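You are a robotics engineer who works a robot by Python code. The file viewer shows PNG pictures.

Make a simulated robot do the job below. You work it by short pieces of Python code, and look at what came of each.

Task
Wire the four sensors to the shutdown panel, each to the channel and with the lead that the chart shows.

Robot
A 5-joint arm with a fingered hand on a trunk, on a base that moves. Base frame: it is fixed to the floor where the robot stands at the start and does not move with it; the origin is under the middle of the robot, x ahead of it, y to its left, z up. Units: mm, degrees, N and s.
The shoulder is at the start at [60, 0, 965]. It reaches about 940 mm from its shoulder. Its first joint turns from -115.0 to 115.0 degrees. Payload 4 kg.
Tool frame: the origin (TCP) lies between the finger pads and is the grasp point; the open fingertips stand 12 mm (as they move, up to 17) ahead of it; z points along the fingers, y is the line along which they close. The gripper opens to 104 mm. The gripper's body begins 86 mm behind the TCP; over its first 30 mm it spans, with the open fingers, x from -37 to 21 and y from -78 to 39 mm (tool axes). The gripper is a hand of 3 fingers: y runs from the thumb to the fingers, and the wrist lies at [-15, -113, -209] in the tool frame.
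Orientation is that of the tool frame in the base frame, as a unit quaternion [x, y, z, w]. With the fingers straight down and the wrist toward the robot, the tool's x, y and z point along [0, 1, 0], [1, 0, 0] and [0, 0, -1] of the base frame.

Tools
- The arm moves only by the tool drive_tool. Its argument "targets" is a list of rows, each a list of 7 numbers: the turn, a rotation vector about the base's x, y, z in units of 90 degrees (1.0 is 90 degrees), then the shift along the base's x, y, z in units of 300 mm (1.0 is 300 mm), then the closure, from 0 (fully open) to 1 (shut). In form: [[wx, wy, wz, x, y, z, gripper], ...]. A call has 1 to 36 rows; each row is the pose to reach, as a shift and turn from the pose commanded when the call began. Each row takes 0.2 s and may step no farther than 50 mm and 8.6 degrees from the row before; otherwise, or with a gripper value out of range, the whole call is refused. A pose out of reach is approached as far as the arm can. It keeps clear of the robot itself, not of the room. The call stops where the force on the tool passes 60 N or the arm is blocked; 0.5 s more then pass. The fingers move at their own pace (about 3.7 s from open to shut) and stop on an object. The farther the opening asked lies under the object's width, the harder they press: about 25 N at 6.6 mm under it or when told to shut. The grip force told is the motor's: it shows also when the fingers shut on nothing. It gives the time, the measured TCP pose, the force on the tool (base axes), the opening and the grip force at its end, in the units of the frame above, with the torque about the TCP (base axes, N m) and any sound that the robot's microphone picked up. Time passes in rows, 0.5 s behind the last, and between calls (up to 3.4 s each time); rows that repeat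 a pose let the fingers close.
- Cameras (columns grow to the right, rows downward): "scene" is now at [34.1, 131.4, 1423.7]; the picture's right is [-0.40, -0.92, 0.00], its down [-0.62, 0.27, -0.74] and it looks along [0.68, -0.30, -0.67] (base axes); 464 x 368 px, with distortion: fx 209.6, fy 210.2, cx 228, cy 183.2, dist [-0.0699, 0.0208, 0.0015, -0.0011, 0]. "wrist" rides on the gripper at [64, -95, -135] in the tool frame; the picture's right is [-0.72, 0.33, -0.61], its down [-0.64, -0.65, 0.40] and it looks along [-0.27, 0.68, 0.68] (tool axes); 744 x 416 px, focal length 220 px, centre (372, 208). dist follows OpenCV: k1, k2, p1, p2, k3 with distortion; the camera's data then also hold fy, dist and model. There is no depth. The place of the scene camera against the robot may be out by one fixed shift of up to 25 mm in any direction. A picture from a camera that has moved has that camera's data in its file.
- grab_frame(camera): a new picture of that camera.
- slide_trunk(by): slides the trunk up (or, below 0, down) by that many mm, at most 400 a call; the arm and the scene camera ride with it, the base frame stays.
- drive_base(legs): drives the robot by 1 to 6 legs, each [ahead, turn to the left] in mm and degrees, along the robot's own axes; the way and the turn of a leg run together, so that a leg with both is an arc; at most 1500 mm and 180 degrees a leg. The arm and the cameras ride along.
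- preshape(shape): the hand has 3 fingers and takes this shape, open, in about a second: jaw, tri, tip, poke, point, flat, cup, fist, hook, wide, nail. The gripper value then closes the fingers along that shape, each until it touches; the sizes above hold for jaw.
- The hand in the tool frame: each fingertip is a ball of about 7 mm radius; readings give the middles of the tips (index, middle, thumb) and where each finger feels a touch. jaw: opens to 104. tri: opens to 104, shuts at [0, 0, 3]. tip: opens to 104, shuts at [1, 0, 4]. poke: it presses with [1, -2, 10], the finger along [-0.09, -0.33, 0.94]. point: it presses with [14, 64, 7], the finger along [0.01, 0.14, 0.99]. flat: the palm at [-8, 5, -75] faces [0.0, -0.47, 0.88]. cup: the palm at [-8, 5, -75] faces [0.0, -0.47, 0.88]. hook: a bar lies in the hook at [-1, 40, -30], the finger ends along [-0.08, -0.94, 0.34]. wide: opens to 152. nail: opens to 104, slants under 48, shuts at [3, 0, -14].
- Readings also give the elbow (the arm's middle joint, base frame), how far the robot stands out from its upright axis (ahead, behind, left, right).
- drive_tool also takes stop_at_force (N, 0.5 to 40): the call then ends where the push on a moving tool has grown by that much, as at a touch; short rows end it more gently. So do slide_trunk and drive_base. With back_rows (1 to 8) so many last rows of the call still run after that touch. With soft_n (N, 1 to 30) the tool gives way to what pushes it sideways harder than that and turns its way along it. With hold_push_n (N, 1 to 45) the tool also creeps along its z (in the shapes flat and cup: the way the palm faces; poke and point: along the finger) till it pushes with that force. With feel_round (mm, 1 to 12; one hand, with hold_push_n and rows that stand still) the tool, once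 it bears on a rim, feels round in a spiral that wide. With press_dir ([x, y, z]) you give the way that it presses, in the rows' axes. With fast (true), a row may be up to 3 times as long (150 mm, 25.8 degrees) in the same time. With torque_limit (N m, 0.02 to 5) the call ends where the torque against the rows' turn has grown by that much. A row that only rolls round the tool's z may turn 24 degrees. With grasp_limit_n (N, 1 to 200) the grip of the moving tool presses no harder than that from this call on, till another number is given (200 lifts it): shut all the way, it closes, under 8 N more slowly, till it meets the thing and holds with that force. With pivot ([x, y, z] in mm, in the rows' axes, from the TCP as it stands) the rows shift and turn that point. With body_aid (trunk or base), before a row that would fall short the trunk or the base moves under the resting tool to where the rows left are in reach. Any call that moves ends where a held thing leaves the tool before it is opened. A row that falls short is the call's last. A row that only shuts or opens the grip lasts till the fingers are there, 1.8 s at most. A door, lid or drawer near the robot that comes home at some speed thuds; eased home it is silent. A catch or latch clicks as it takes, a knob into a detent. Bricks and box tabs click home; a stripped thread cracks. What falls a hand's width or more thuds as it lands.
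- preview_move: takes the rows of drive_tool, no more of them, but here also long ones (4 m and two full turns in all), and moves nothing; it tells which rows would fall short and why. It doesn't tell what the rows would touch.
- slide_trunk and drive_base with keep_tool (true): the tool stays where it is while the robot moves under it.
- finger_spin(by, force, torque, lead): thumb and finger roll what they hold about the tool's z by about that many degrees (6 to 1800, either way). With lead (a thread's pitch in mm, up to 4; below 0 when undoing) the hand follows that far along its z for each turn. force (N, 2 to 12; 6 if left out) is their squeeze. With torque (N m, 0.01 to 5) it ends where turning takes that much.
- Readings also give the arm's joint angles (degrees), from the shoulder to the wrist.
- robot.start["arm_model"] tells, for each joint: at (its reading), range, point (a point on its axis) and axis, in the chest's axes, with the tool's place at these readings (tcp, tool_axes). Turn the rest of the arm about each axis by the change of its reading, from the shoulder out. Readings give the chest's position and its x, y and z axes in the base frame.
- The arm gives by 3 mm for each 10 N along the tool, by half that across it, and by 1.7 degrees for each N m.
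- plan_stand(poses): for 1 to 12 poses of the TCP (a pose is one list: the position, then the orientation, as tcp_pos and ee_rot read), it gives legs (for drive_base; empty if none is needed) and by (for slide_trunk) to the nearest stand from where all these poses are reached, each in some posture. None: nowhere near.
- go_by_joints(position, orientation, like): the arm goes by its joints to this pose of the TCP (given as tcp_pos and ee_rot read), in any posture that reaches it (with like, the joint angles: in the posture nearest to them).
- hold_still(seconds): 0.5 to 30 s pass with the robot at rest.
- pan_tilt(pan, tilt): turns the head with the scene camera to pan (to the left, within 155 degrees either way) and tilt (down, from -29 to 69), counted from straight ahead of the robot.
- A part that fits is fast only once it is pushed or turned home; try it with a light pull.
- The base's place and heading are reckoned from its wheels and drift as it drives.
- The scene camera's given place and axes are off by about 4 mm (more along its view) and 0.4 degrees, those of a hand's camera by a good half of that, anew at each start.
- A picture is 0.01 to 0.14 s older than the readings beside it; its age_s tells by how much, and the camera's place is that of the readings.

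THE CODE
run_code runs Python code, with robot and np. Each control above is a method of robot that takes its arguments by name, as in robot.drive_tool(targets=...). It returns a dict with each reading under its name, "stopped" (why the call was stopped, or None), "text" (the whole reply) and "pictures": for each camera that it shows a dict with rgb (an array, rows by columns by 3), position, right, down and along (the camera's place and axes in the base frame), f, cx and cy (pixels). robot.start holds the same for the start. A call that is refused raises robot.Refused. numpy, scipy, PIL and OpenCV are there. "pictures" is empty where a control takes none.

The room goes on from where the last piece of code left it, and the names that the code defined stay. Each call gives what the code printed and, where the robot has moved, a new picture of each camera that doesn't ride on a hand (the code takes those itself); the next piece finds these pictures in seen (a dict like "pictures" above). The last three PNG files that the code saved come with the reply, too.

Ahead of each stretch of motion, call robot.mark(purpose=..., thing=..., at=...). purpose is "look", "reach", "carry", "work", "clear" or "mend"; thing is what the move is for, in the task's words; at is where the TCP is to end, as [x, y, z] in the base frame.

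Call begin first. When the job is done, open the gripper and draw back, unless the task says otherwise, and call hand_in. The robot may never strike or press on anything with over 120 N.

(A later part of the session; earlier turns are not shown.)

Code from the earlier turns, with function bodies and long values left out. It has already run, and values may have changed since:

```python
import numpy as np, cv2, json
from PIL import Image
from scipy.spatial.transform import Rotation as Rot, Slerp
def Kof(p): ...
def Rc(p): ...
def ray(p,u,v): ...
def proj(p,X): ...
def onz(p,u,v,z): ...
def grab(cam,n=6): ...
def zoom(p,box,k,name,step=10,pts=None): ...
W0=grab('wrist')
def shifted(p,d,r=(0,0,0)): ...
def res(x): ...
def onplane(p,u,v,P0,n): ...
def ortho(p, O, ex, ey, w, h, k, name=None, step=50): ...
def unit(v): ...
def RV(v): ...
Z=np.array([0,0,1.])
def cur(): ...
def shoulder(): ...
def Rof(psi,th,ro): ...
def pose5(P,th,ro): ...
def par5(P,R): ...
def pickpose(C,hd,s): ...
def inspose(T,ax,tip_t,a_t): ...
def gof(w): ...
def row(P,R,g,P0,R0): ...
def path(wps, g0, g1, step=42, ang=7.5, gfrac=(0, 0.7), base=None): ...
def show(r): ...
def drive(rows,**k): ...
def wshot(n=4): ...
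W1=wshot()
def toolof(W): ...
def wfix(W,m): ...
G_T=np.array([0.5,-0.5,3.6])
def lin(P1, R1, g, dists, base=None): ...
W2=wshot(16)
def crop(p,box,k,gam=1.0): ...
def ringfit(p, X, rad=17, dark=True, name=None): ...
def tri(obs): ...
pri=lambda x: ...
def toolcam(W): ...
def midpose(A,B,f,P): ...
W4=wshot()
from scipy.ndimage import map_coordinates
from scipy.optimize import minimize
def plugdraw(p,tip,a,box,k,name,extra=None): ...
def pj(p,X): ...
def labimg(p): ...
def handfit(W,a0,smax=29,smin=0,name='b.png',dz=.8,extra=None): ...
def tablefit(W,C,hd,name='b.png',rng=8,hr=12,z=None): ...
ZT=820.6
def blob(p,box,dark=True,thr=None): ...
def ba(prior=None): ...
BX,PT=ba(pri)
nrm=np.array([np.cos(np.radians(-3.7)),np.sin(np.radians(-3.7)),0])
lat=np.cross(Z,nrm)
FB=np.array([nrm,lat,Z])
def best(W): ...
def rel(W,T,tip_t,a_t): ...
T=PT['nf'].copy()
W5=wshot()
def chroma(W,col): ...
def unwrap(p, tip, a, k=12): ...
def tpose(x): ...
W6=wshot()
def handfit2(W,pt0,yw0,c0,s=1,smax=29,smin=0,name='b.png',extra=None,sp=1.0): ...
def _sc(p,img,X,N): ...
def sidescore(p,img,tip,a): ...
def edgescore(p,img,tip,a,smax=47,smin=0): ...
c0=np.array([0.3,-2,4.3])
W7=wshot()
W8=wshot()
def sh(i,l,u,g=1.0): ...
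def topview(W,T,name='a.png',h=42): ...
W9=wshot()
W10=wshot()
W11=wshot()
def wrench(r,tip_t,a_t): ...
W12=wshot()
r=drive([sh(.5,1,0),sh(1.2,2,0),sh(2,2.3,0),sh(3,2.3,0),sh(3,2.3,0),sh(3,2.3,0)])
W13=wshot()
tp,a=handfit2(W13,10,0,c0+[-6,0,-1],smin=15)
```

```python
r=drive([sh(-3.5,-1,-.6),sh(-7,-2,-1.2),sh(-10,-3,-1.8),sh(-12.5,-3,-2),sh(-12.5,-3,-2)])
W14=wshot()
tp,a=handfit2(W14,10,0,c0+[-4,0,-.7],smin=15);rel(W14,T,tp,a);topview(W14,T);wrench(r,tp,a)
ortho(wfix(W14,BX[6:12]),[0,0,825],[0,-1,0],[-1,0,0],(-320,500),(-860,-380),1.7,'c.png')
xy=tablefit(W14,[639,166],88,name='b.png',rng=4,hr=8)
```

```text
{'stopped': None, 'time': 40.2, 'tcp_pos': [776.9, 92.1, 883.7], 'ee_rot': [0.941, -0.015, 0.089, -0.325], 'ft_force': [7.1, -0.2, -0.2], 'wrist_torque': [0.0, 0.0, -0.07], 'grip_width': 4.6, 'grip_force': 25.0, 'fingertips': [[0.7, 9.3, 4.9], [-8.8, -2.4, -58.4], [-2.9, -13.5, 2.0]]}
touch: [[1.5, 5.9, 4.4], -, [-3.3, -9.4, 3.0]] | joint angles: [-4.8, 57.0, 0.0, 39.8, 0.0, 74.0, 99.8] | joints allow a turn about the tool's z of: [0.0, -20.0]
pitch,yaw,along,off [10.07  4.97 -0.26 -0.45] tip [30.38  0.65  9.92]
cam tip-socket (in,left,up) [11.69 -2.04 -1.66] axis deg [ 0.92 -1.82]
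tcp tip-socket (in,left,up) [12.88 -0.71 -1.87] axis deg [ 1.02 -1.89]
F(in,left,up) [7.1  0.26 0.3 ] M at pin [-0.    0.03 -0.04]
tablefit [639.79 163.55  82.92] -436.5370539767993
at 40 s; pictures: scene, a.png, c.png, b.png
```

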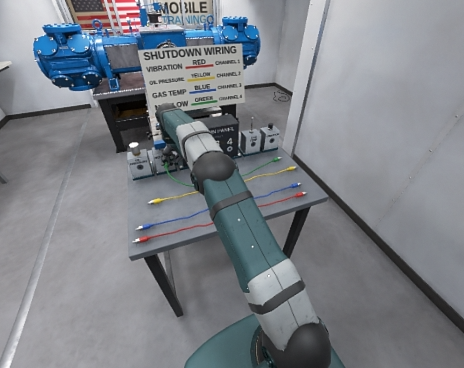

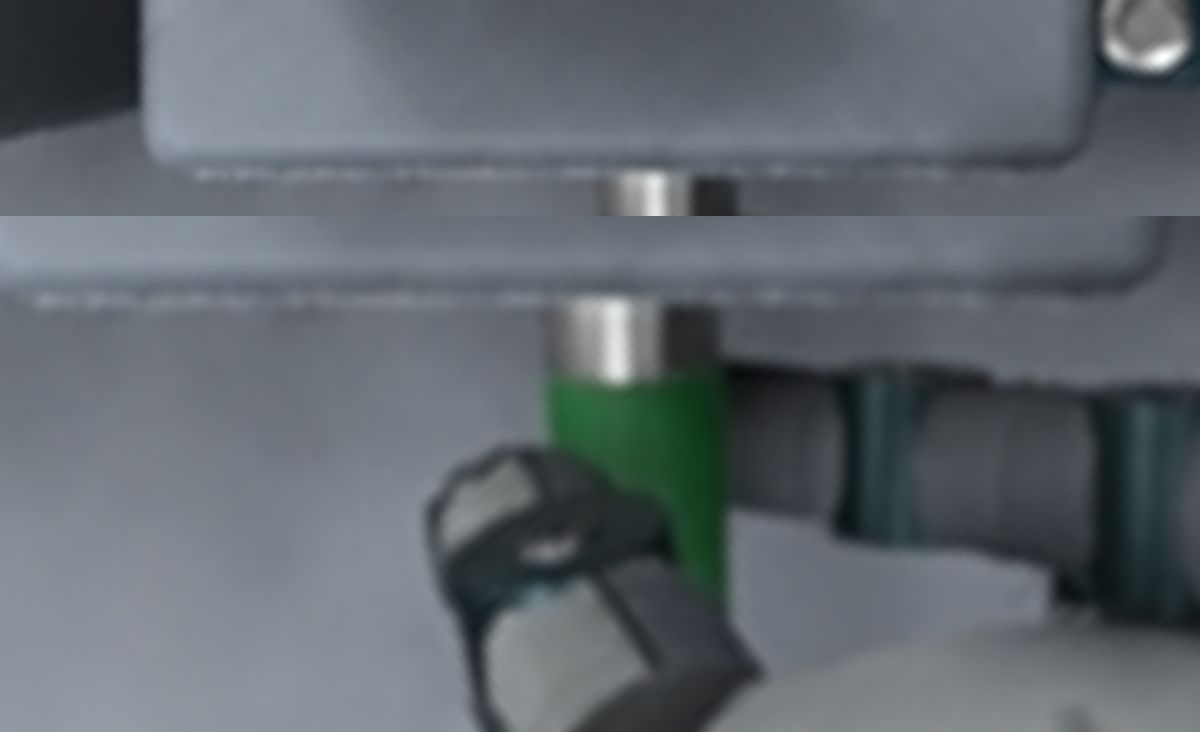

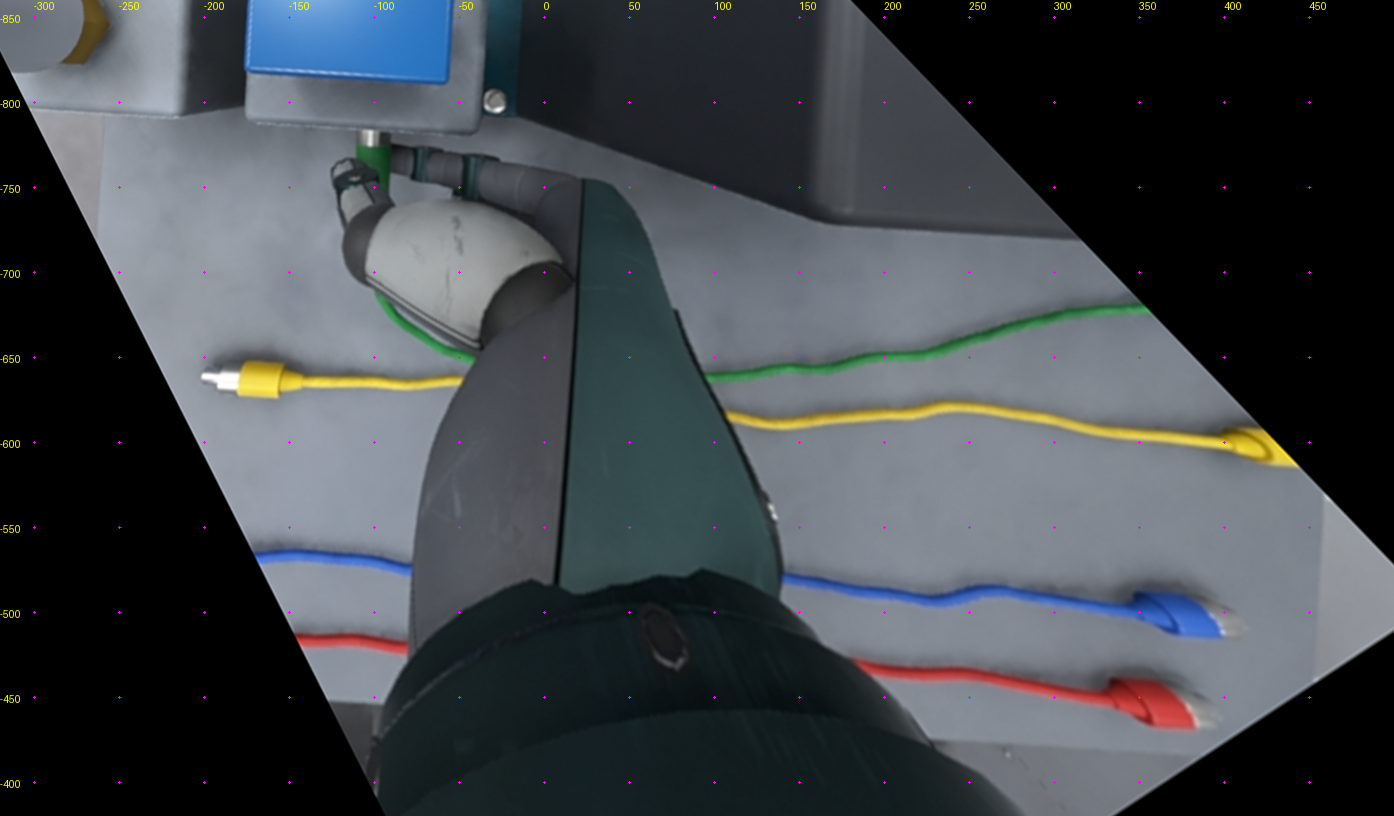

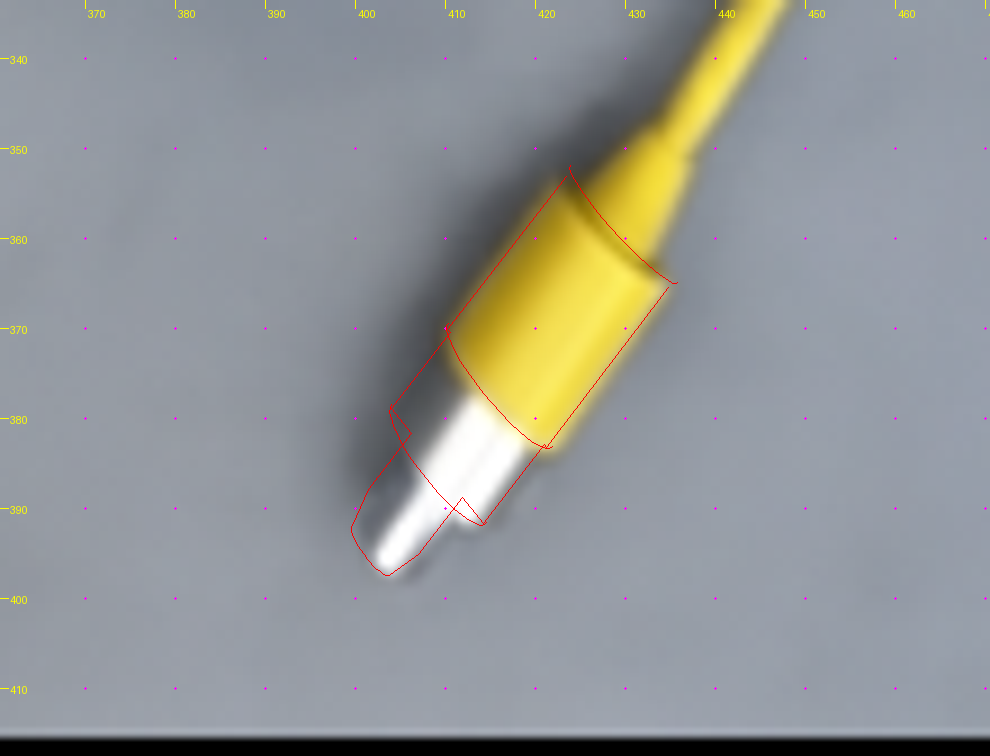

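```python
WS=[W0,W1,W2,W4,W5,W6,W7,W8,W9,W10,W11,W12,W13,W14]
D=np.array([W['R'].T@(toolof(W)[0]-W['P']) for W in WS]);DEL=D.mean(0);print(DEL,D.std(0))
DR=np.array([Rot.from_matrix(W['R'].T@toolof(W)[1]).as_rotvec(degrees=True) for W in WS]);print(DR.mean(0),DR.std(0));DELR=RV(np.radians(DR.mean(0)))
def best(W):
    P1,R1=toolof(W);return (P1+W['P']+W['R']@DEL)/2,Rot.from_matrix([R1,W['R']@DELR]).mean().as_matrix()
print('touch pose',best(W2)[0],best(W2)[0]+best(W2)[1]@G_T)
def rel(W,T,tip_t,a_t):
    for nm,(P,R) in(('cam',toolof(W)),('best',best(W))): print(nm,'tip-socket (in,left,up)',FB@(P+R@tip_t-T),'axis deg',np.degrees(FB@R@a_t)[1:])
for W in(W10,W11,W14):
    tp,a=handfit2(W,9,0,c0+[-4,0,-.7],smin=15,name='x.jpg');rel(W,T,tp,a)
P0,R0_=best(W14)
Pw=P0-R0_[:,2]*28-nrm*6
robot.mark(purpose='clear',thing='green lead at the no-flow sensor',at=Pw.round().tolist())
g=gof(34)
r=drive([sh(1.5,0,0,g)]+[row(P0+(Pw-P0)*f,R0_,g,P0,R0_) for f in(.25,.65,1)])
W15=wshot();Image.fromarray(W15['rgb']).resize((1488,832),Image.BICUBIC).save('a.png')
xy=tablefit(W15,[639,166],88,name='b.png',rng=4,hr=8)
```

```text
[-0.27  0.87 -0.82] [0.61 0.67 0.9 ]
[0.01 0.03 0.01] [0.07 0.09 0.07]
touch pose [690.   167.83 832.35] [689.51 168.98 828.9 ]
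pitch,yaw,along,off [ 8.92  2.97  0.31 -0.38] tip [31.13 -0.47  9.3 ]
cam tip-socket (in,left,up) [ 9.78 -2.12  0.17] axis deg [1.78 0.01]
best tip-socket (in,left,up) [ 9.46 -1.86 -0.52] axis deg [1.74 0.04]
pitch,yaw,along,off [ 9.13  4.45  0.59 -0.52] tip [31.34  0.35  9.54]
cam tip-socket (in,left,up) [ 8.42 -1.5  -1.8 ] axis deg [ 0.77 -0.96]
best tip-socket (in,left,up) [ 8.4  -1.35 -2.02] axis deg [ 0.76 -0.96]
pitch,yaw,along,off [ 9.12  4.54 -0.18 -0.49] tip [30.57  0.36  9.39]
cam tip-socket (in,left,up) [11.79 -2.15 -1.04] axis deg [ 0.68 -0.81]
best tip-socket (in,left,up) [12.22 -2.08 -1.11] axis deg [ 0.72 -0.83]
{'stopped': None, 'time': 41.4, 'tcp_pos': [763.5, 76.1, 906.2], 'ee_rot': [0.942, -0.015, 0.087, -0.323], 'ft_force': [0.9, 0.3, -0.1], 'wrist_torque': [0.01, -0.01, -0.03], 'grip_width': 34.2, 'grip_force': 0.1, 'fingertips': [[-0.2, 25.0, 3.7], [-8.5, -3.8, -49.9], [0.8, -25.0, 3.1]]}
joint angles: [-3.5, 52.7, 0.0, 44.3, 0.0, 74.0, 98.4] | joints allow a turn about the tool's z of: [0.0, -20.0]
tablefit [637.7  164.45  88.94] -437.4870634843441
at 41 s; pictures: scene, a.png, b.png
```

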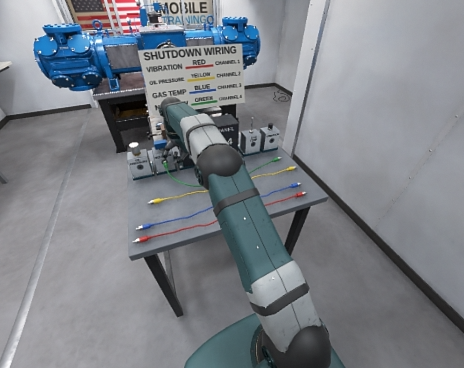

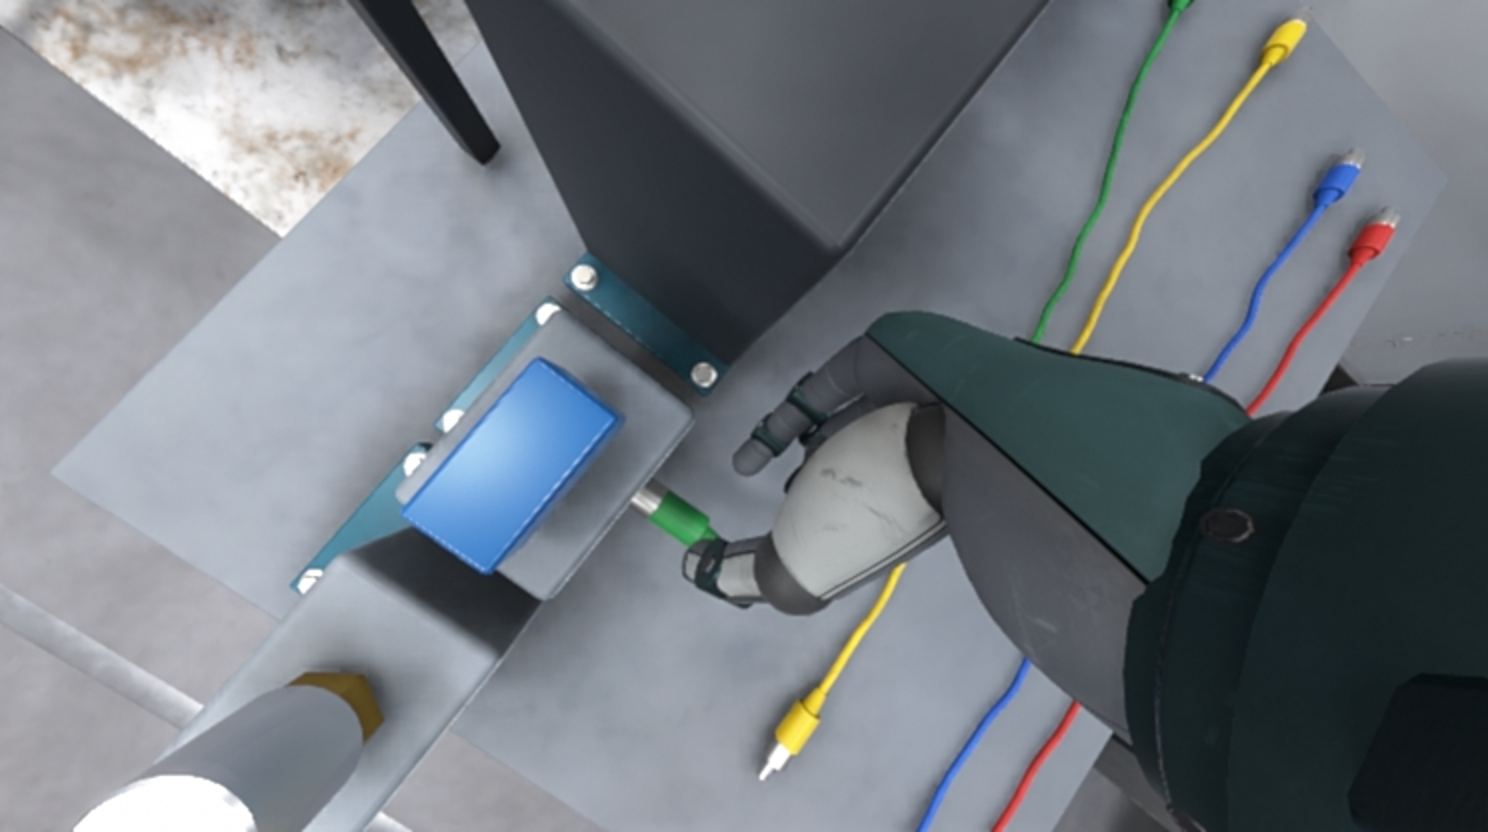

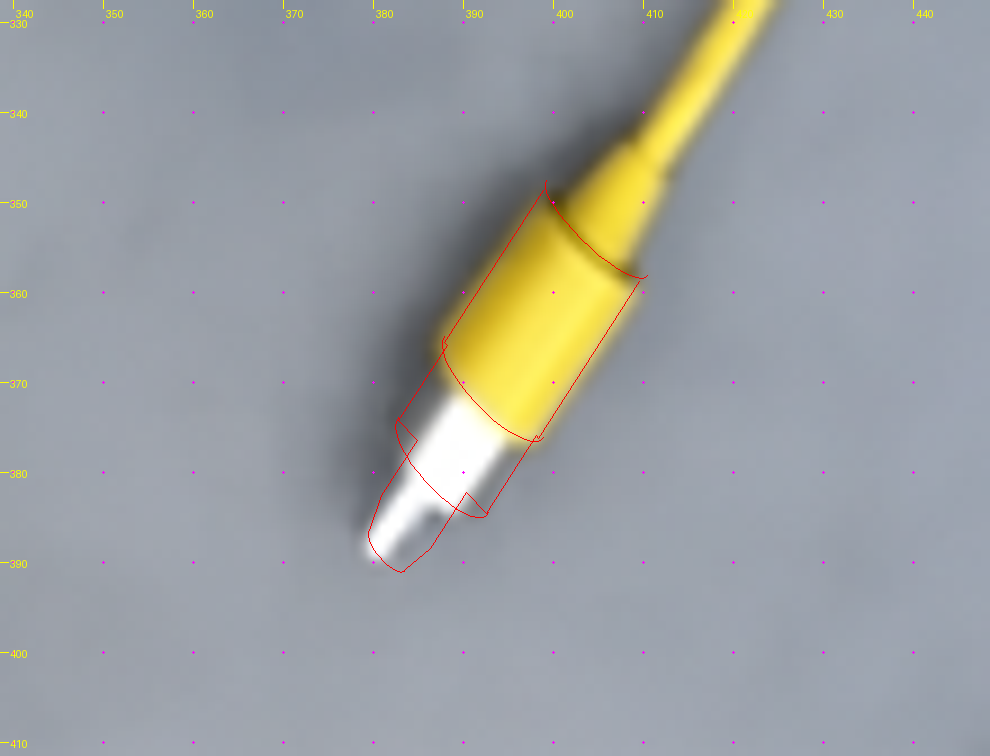

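```python
G_T=np.array([0.5,-1.8,3.6]);ZG=829.0
def hdv(h): return np.array([np.cos(np.radians(h)),np.sin(np.radians(h)),0])
P,R,ph=pickpose(np.array([639,165.6,ZG])-1.5*hdv(87),87,1);print(P,ph)
robot.mark(purpose='reach',thing='yellow lead, left plug',at=P.round().tolist())
A=best(W15)
r=drive(path([midpose(A,(P,R),.4,[705,105,925]),midpose(A,(P,R),.97,P+[0,0,35]),(P,R)],g,g,step=18,ang=7.5,base=A))
W16=wshot();print(best(W16)[0])
xy=tablefit(W16,[639,166],87,name='b.png',rng=3,hr=4)
Pc,Rc_=toolof(W16);print('plug in hand',Rc_.T@([xy[0],xy[1],ZT+8]-Pc),Rc_.T@hdv(xy[2]))
Image.fromarray(W16['rgb']).resize((1488,832),Image.BICUBIC).save('a.png')
print(ringfit(wfix(W16,BX[6:12]),PT['oil'],20))
```

```text
[640.65 162.73 832.4 ] 12.631359647895986
{'stopped': None, 'time': 45.2, 'tcp_pos': [640.3, 163.5, 832.7], 'ee_rot': [0.722, 0.683, 0.079, -0.078], 'ft_force': [-0.5, -0.1, 0.4], 'wrist_torque': [0.01, 0.0, -0.01], 'grip_width': 34.1, 'grip_force': 0.0, 'fingertips': [[-0.6, 23.7, 3.9], [-9.1, -4.5, -46.6], [0.8, -25.0, 3.1]]}
touch: [[-5.5, 25.6, 11.2], -, -] | joint angles: [-13.2, 27.9, 0.0, 104.9, 0.0, 8.7, 20.6] | joints allow a turn about the tool's z of: [0.0, 0.0]
[641.56 162.66 833.19]
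tablefit [640.45 164.06  87.15] -487.8026960308882
plug in hand [ 0.66 -1.6   4.6 ] [ 0.98 -0.    0.22]
(array([801.99, 194.61, 883.33]), np.float64(12.568436332603863), array([404.23,  99.31]))
at 45 s; pictures: scene, b.png, a.png
```

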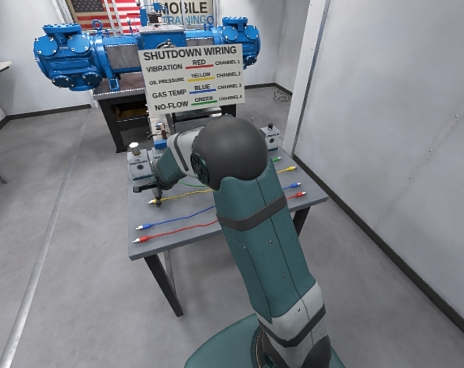

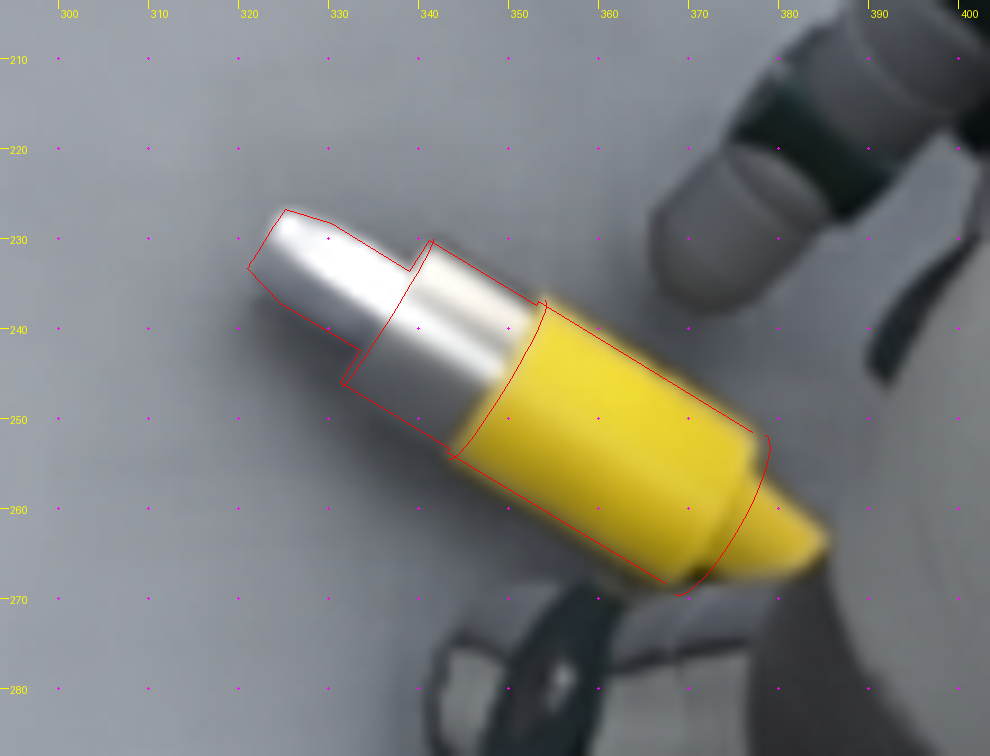

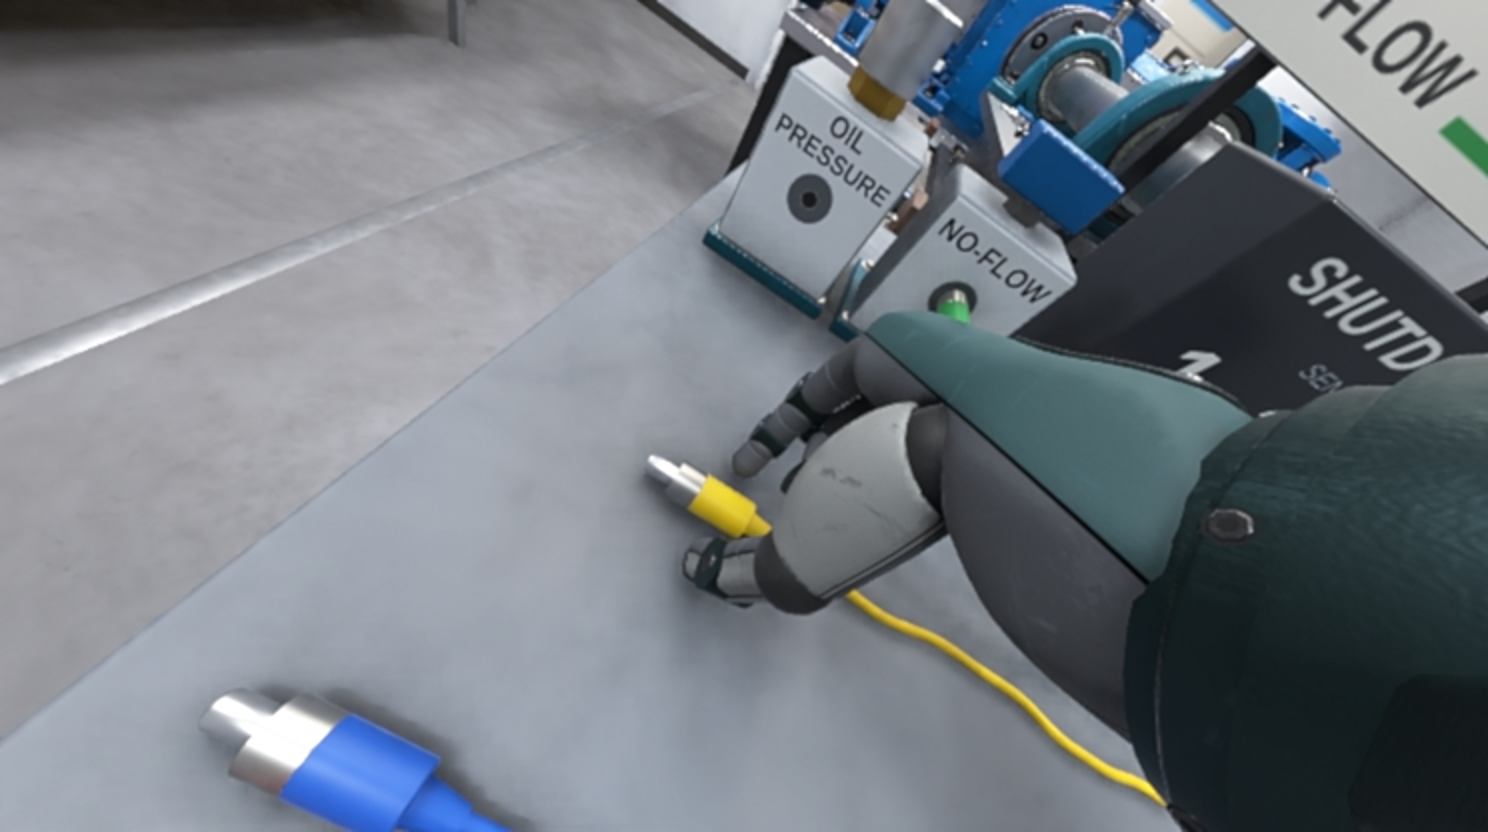

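```python
r=drive([[0,0,0,0,0,0,1.0]])
W17=wshot();tp,a=handfit2(W17,12.6,0,c0,name='c.png',sp=.1)
def avec(pt,yw,s=1): return unit([s*np.cos(np.radians(pt)),np.tan(np.radians(yw)),np.sin(np.radians(pt))])
a_t=avec(12,4);tip_t=c0+36*a_t
T=np.array([802.05,195.3,882.3])
P,R,t=inspose(T-nrm*38,nrm,tip_t,a_t);print(t,par5(P+nrm*60,R)[4])
robot.mark(purpose='carry',thing='yellow lead to the oil pressure sensor',at=(P+nrm*38).round().tolist())
A=best(W17)
r=drive(path([midpose(A,(P,R),.05,A[0]+[3,5,30]),midpose(A,(P,R),.85,P+[-15,12,4]),(P,R)],1,1,step=22,ang=7,base=A))
W18=wshot()
Image.fromarray(W18['rgb']).resize((1488,832),Image.BICUBIC).save('a.png')
tip_t,a_t=handfit2(W18,12,0,c0);rel(W18,T,tip_t,a_t)
```

```text
{'stopped': None, 'time': 46.9, 'tcp_pos': [640.2, 163.4, 832.3], 'ee_rot': [0.722, 0.683, 0.077, -0.078], 'ft_force': [-0.2, -0.5, -0.2], 'wrist_torque': [0.03, 0.02, 0.02], 'grip_width': 8.6, 'grip_force': 10.9, 'fingertips': [[1.6, 9.4, 3.7], [-8.1, -3.8, -52.5], [0.4, -14.0, 3.4]]}
mean force: [0.06, -0.17, 0.6] | touch: [[2.4, 5.7, 4.5], -, [0.0, -9.0, 3.4]] | joint angles: [-13.2, 27.9, 0.0, 104.9, 0.0, 8.7, 20.6] | joints allow a turn about the tool's z of: [0.0, 0.0]
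pitch,yaw,along,off [12.6  -7.5   1.47  0.26] tip [35.59 -6.55 12.03]
40.92943335246923 688.9863726266618
{'stopped': None, 'time': 51.0, 'tcp_pos': [726.0, 197.6, 883.8], 'ee_rot': [0.93, -0.033, 0.121, -0.346], 'ft_force': [0.1, -0.4, 0.0], 'wrist_torque': [0.02, -0.03, 0.04], 'grip_width': 9.2, 'grip_force': 11.1, 'fingertips': [[0.9, 9.9, 3.7], [-7.9, -3.0, -57.8], [0.4, -14.0, 3.4]]}
touch: [[0.4, 5.9, 4.3], -, [-0.4, -8.7, 2.3]] | joint angles: [-14.3, 45.0, 0.0, 62.7, 0.0, 59.7, 112.4] | joints allow a turn about the tool's z of: [0.0, 0.0]
pitch,yaw,along,off [12.19 -0.86  0.78 -0.47] tip [35.27 -2.92 12.14]
cam tip-socket (in,left,up) [-40.14   3.29   0.44] axis deg [3.8 3.1]
best tip-socket (in,left,up) [-39.91   3.34   1.04] axis deg [3.84 3.08]
at 51 s; pictures: scene, c.png, a.png, b.png
```

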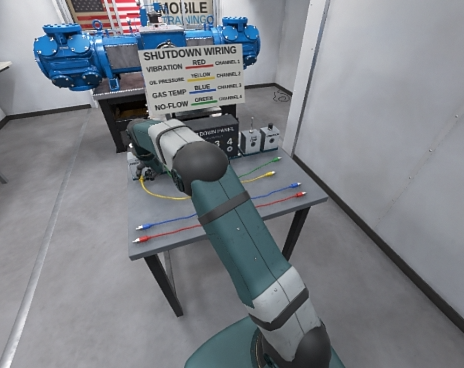

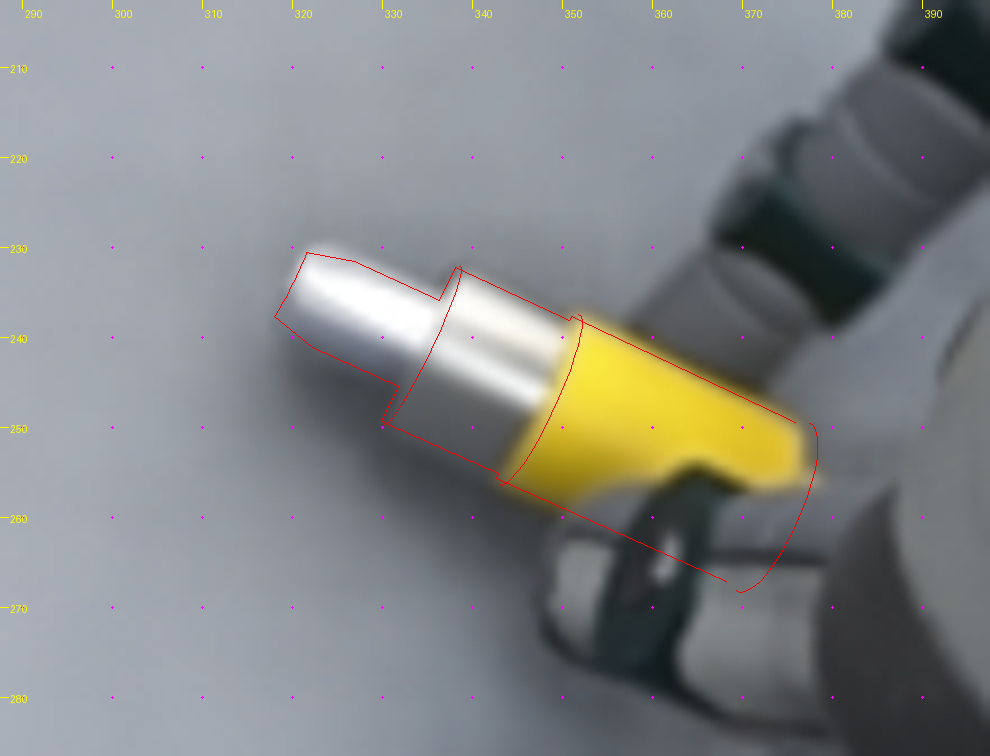

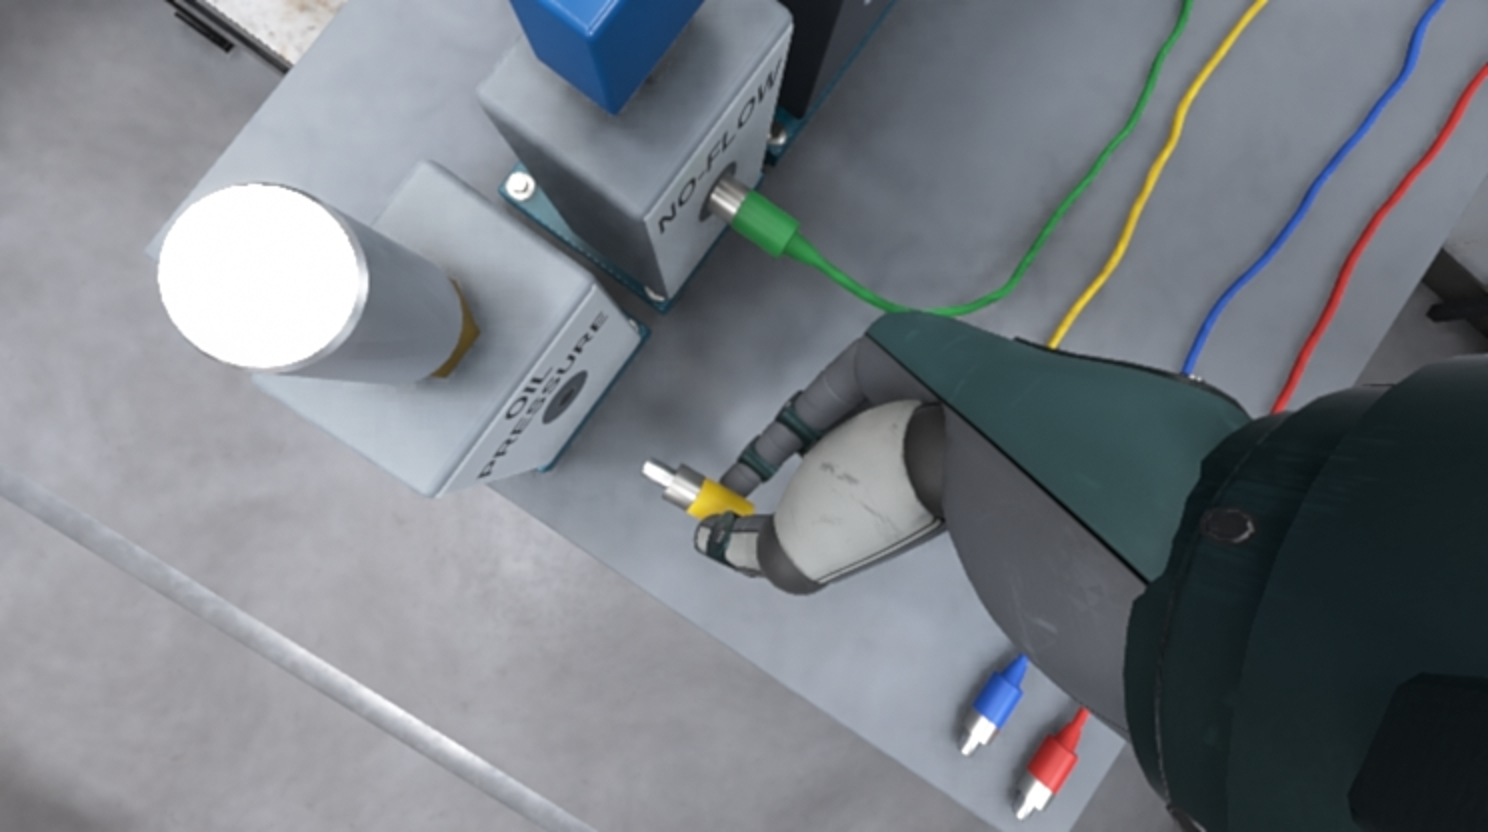

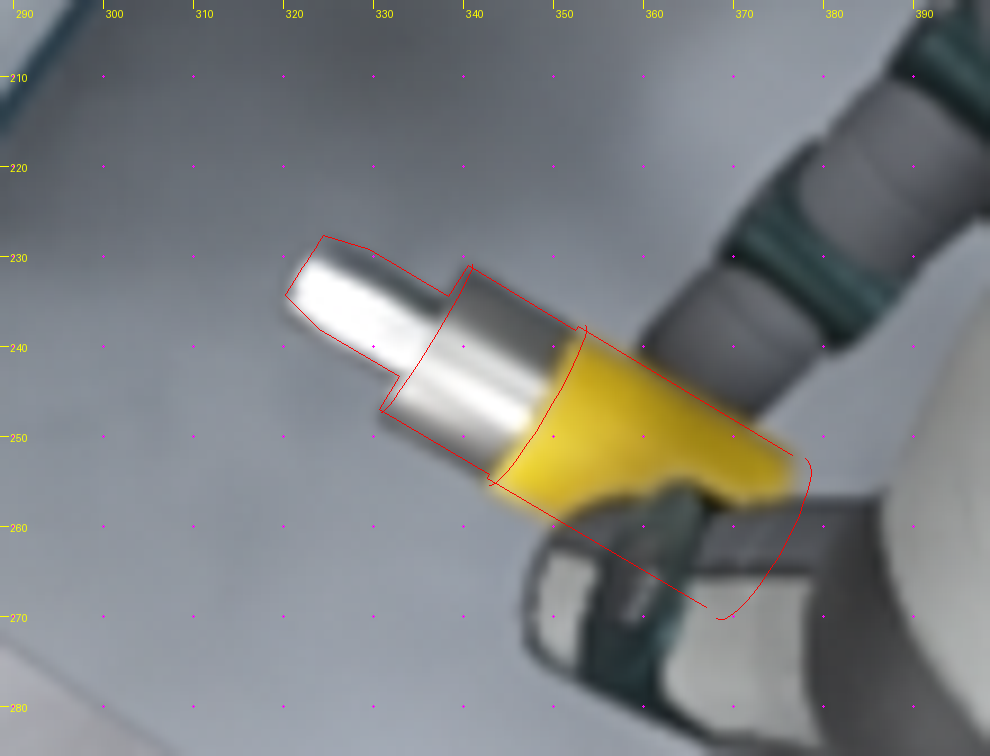

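```python
def facepix(W,T,box=22,dark=True):
    # centre of the ring, fitted as a circle on the face plane, for oblique views
    p=wfix(W,BX[6:12]);g=W['rgb'].astype(np.float32).mean(2);t=np.linspace(0,2*np.pi,72,endpoint=False)
    circ=np.outer(np.cos(t),lat)+np.outer(np.sin(t),Z)
    def sc(x):
        C=T+nrm*x[0]+lat*x[1];U=pj(p,C+12.65*circ);tg=np.roll(U,-1,0)-np.roll(U,1,0);L=np.linalg.norm(tg,axis=1,keepdims=True);n=tg[:,::-1]*[1,-1]/L
        n*=np.sign(np.sum(n*(U-U.mean(0)),1))[:,None]
        d=map_coordinates(g,(U+.7*n).T[::-1],order=3)-map_coordinates(g,(U-.7*n).T[::-1],order=3) if False else map_coordinates(g,(U+.8*n).T[::-1],order=1)-map_coordinates(g,(U-.8*n).T[::-1],order=1)
        d*=1 if dark else -1;return -np.mean(np.sign(d)*np.abs(d)**.7)
    b=min((sc([i,j]),i,j) for i in np.arange(-9,9.1,.5) for j in np.arange(-7,7.1,.5))
    x=minimize(sc,b[1:],method='Nelder-Mead',options=dict(initial_simplex=np.array(b[1:])+.3*np.array([[0,0],[1,0],[0,1]]))).x
    C=T+nrm*x[0]+lat*x[1];print('socket shift (in,left)',x,C,'score',sc(x));return C,pj(p,C),pj(p,C+12.65*circ[::9])
C,uv,pts=facepix(W18,T);zoom(W18,(uv[0]-30,uv[1]-30,uv[0]+30,uv[1]+30),10,'a.png',pts=pts)
ims=[]
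for W,pt in[(W17,12.6),(W18,9),(W18,12.6),(W18,16)]:
    tp,a=handfit2(W,pt,0,c0,name='x.jpg',sp=.01);ims.append(unwrap(toolcam(W),tp,a))
    P,R,t=inspose(T+22*nrm,nrm,tp,a);print(par5(P,R)[4])
Image.fromarray(np.vstack(ims)).save('b.png')
P,R,t=inspose(T+22*nrm,nrm,tip_t,a_t)
print(robot.preview_move(targets=[[float(v) for v in row(P,R,1,*best(W18))]])['text'])
```

```text
socket shift (in,left) [-0.88  0.54] [801.21 195.89 882.3 ] score -18.376259
pitch,yaw,along,off [12.6  -7.5   1.47  0.26] tip [35.59 -6.55 12.03]
712.9996096260065
pitch,yaw,along,off [ 9.   -2.71  1.13 -0.54] tip [35.94 -4.14 10.27]
715.3656292172363
pitch,yaw,along,off [12.6  -0.55  0.74 -0.48] tip [35.17 -2.73 12.39]
697.2447494624658
pitch,yaw,along,off [16.    1.28  0.29 -0.42] tip [34.21 -1.55 14.28]
680.7414626328996
every row is in reach
fingertips at the last pose, as now bent (base frame): [[789.0, 187.0, 875.0], [765.0, 160.0, 928.0], [789.0, 205.0, 891.0]]
at 51 s; pictures: scene, a.png, b.png
```

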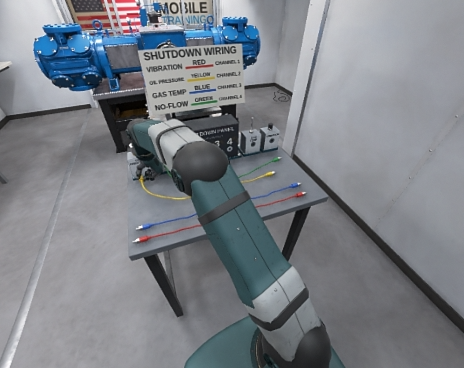

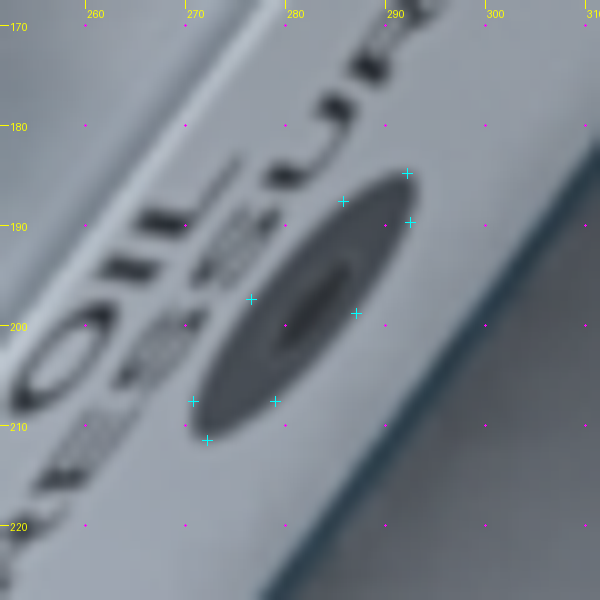

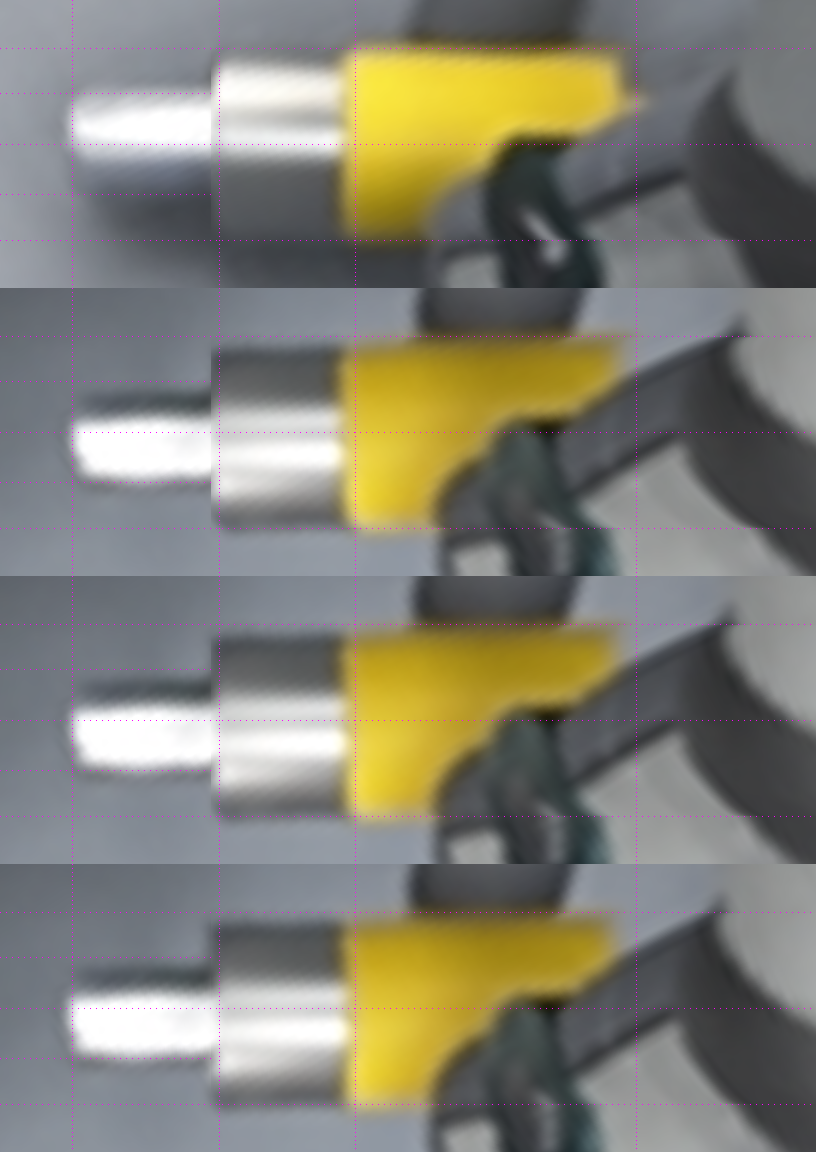

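```python
def mixed(W):
    P,R=toolof(W);P=P.copy();P[2]=best(W)[0][2];return P,R
tip_t=tip_t+[0,-.35,.2];a_t=unit(tip_t-c0-[0,-.38,.28])
T=C.copy();aim=T-1.0*lat-1.0*Z
P,R,t=inspose(aim,nrm+Z*np.radians(1.5),tip_t,a_t);print(par5(P+22*nrm,R)[4])
robot.mark(purpose='work',thing='yellow lead into the oil pressure sensor',at=(P+nrm*12).round().tolist())
r=drive(lin(P,R,1,[nrm*d for d in np.r_[-30,-20,-10,-6,-3.5,np.arange(-1.8,12,1.2)]],mixed(W18)),stop_at_force=3.5)
W19=wshot()
tp,a=handfit2(W19,12,0,c0,smin=10);rel(W19,T,tp,a);topview(W19,T);wrench(r,tp,a)
```

```text
691.5002176339613
{'stopped': "stopped in row 14: the force on the tool changed by as much as was asked; the commanded pose now lies on the row's line, as far along as the tool got", 'time': 55.0, 'tcp_pos': [768.8, 193.0, 882.1], 'ee_rot': [0.928, -0.073, 0.121, -0.345], 'ft_force': [-2.9, -0.3, -0.7], 'wrist_torque': [0.02, 0.0, 0.0], 'grip_width': 8.4, 'grip_force': 17.3, 'fingertips': [[2.3, 10.2, 3.8], [-7.9, -3.0, -57.8], [-0.4, -13.1, 2.4]]}
touch: [[1.8, 6.5, 3.7], -, [1.2, -9.3, 2.5]] | joint angles: [-13.2, 56.7, 0.0, 41.3, 0.0, 70.9, 115.6] | joints allow a turn about the tool's z of: [0.0, 0.0] | stopped in row 14: the force on the tool changed by as much as was asked; the commanded pose now lies on the row's line, as far along as the tool got
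pitch,yaw,along,off [12.16 -2.16  0.98 -0.04] tip [35.45 -3.38 11.89]
cam tip-socket (in,left,up) [ 4.99 -2.1  -0.9 ] axis deg [0.62 2.27]
best tip-socket (in,left,up) [ 4.82 -1.82 -0.71] axis deg [0.58 2.31]
F(in,left,up) [-2.87 -0.49 -0.2 ] M at pin [ 0.02 -0.01  0.  ]
at 55 s; pictures: scene, b.png, a.png
```

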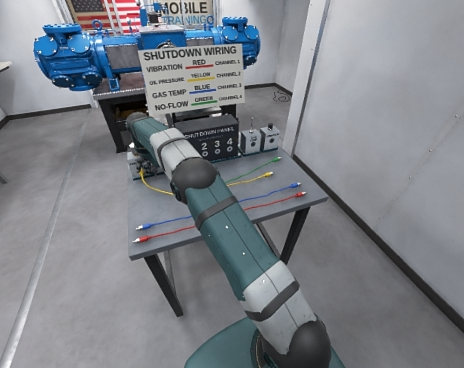

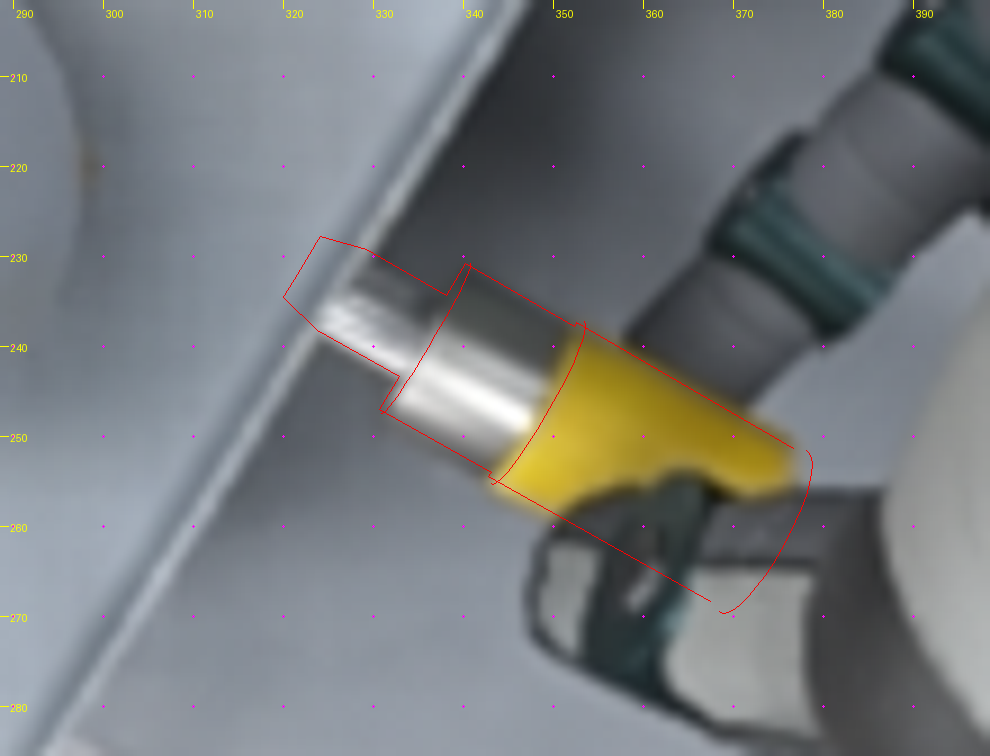

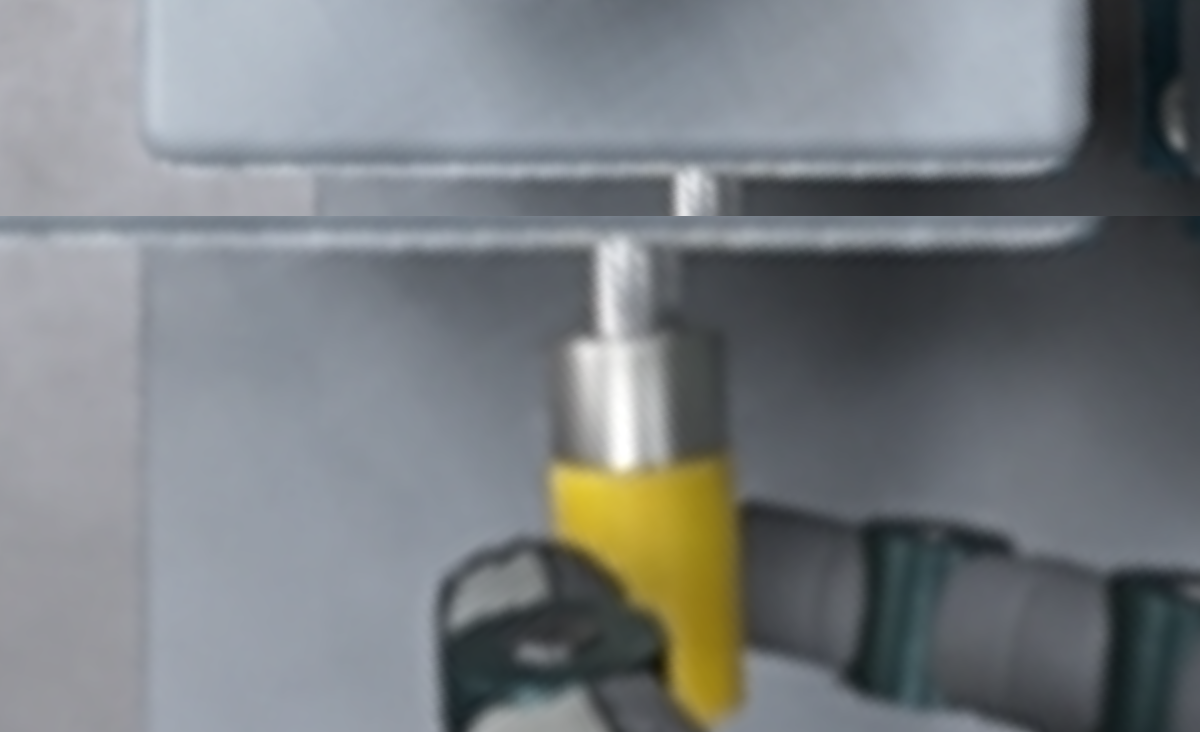

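```python
def thumbdir():
    y=cur()[1][:,1];y=y-nrm*(y@nrm);return -(FB@unit(y))
def press(d,side,n=8):
    td=thumbdir();rows=[sh(d*f,*(td[1:]*side*f)) for f in np.arange(1,n+1)/n];return rows+[rows[-1]]
r=drive(press(16.5,3.0))
W20=wshot()
tp,a=handfit2(W20,12,0,c0+[-3,0,-.5],smin=15);rel(W20,T,tp,a);topview(W20,T);wrench(r,tp,a)
```

```text
{'stopped': None, 'time': 57.1, 'tcp_pos': [781.6, 193.4, 883.8], 'ee_rot': [0.929, -0.074, 0.117, -0.343], 'ft_force': [-18.6, -0.8, -1.0], 'wrist_torque': [0.05, 0.15, -0.09], 'grip_width': 8.1, 'grip_force': 24.9, 'fingertips': [[1.5, 11.1, 4.4], [-7.9, -3.0, -57.8], [-4.1, -11.5, 1.8]]}
touch: [[0.3, 6.5, 4.3], -, [-3.7, -6.9, 2.4]] | joint angles: [-13.1, 64.0, 0.0, 27.4, 0.0, 78.1, 115.5] | joints allow a turn about the tool's z of: [0.0, 0.0] | heard: snap
pitch,yaw,along,off [12.21  0.1  -0.82  1.11] tip [30.7  -1.06 10.37]
cam tip-socket (in,left,up) [13.18 -2.28  1.36] axis deg [-1.13  0.31]
best tip-socket (in,left,up) [12.79 -2.28  0.51] axis deg [-1.11  0.33]
F(in,left,up) [-18.51  -2.    -0.5 ] M at pin [ 0.04  0.1  -0.09]
at 57 s; pictures: scene, b.png, a.png
```

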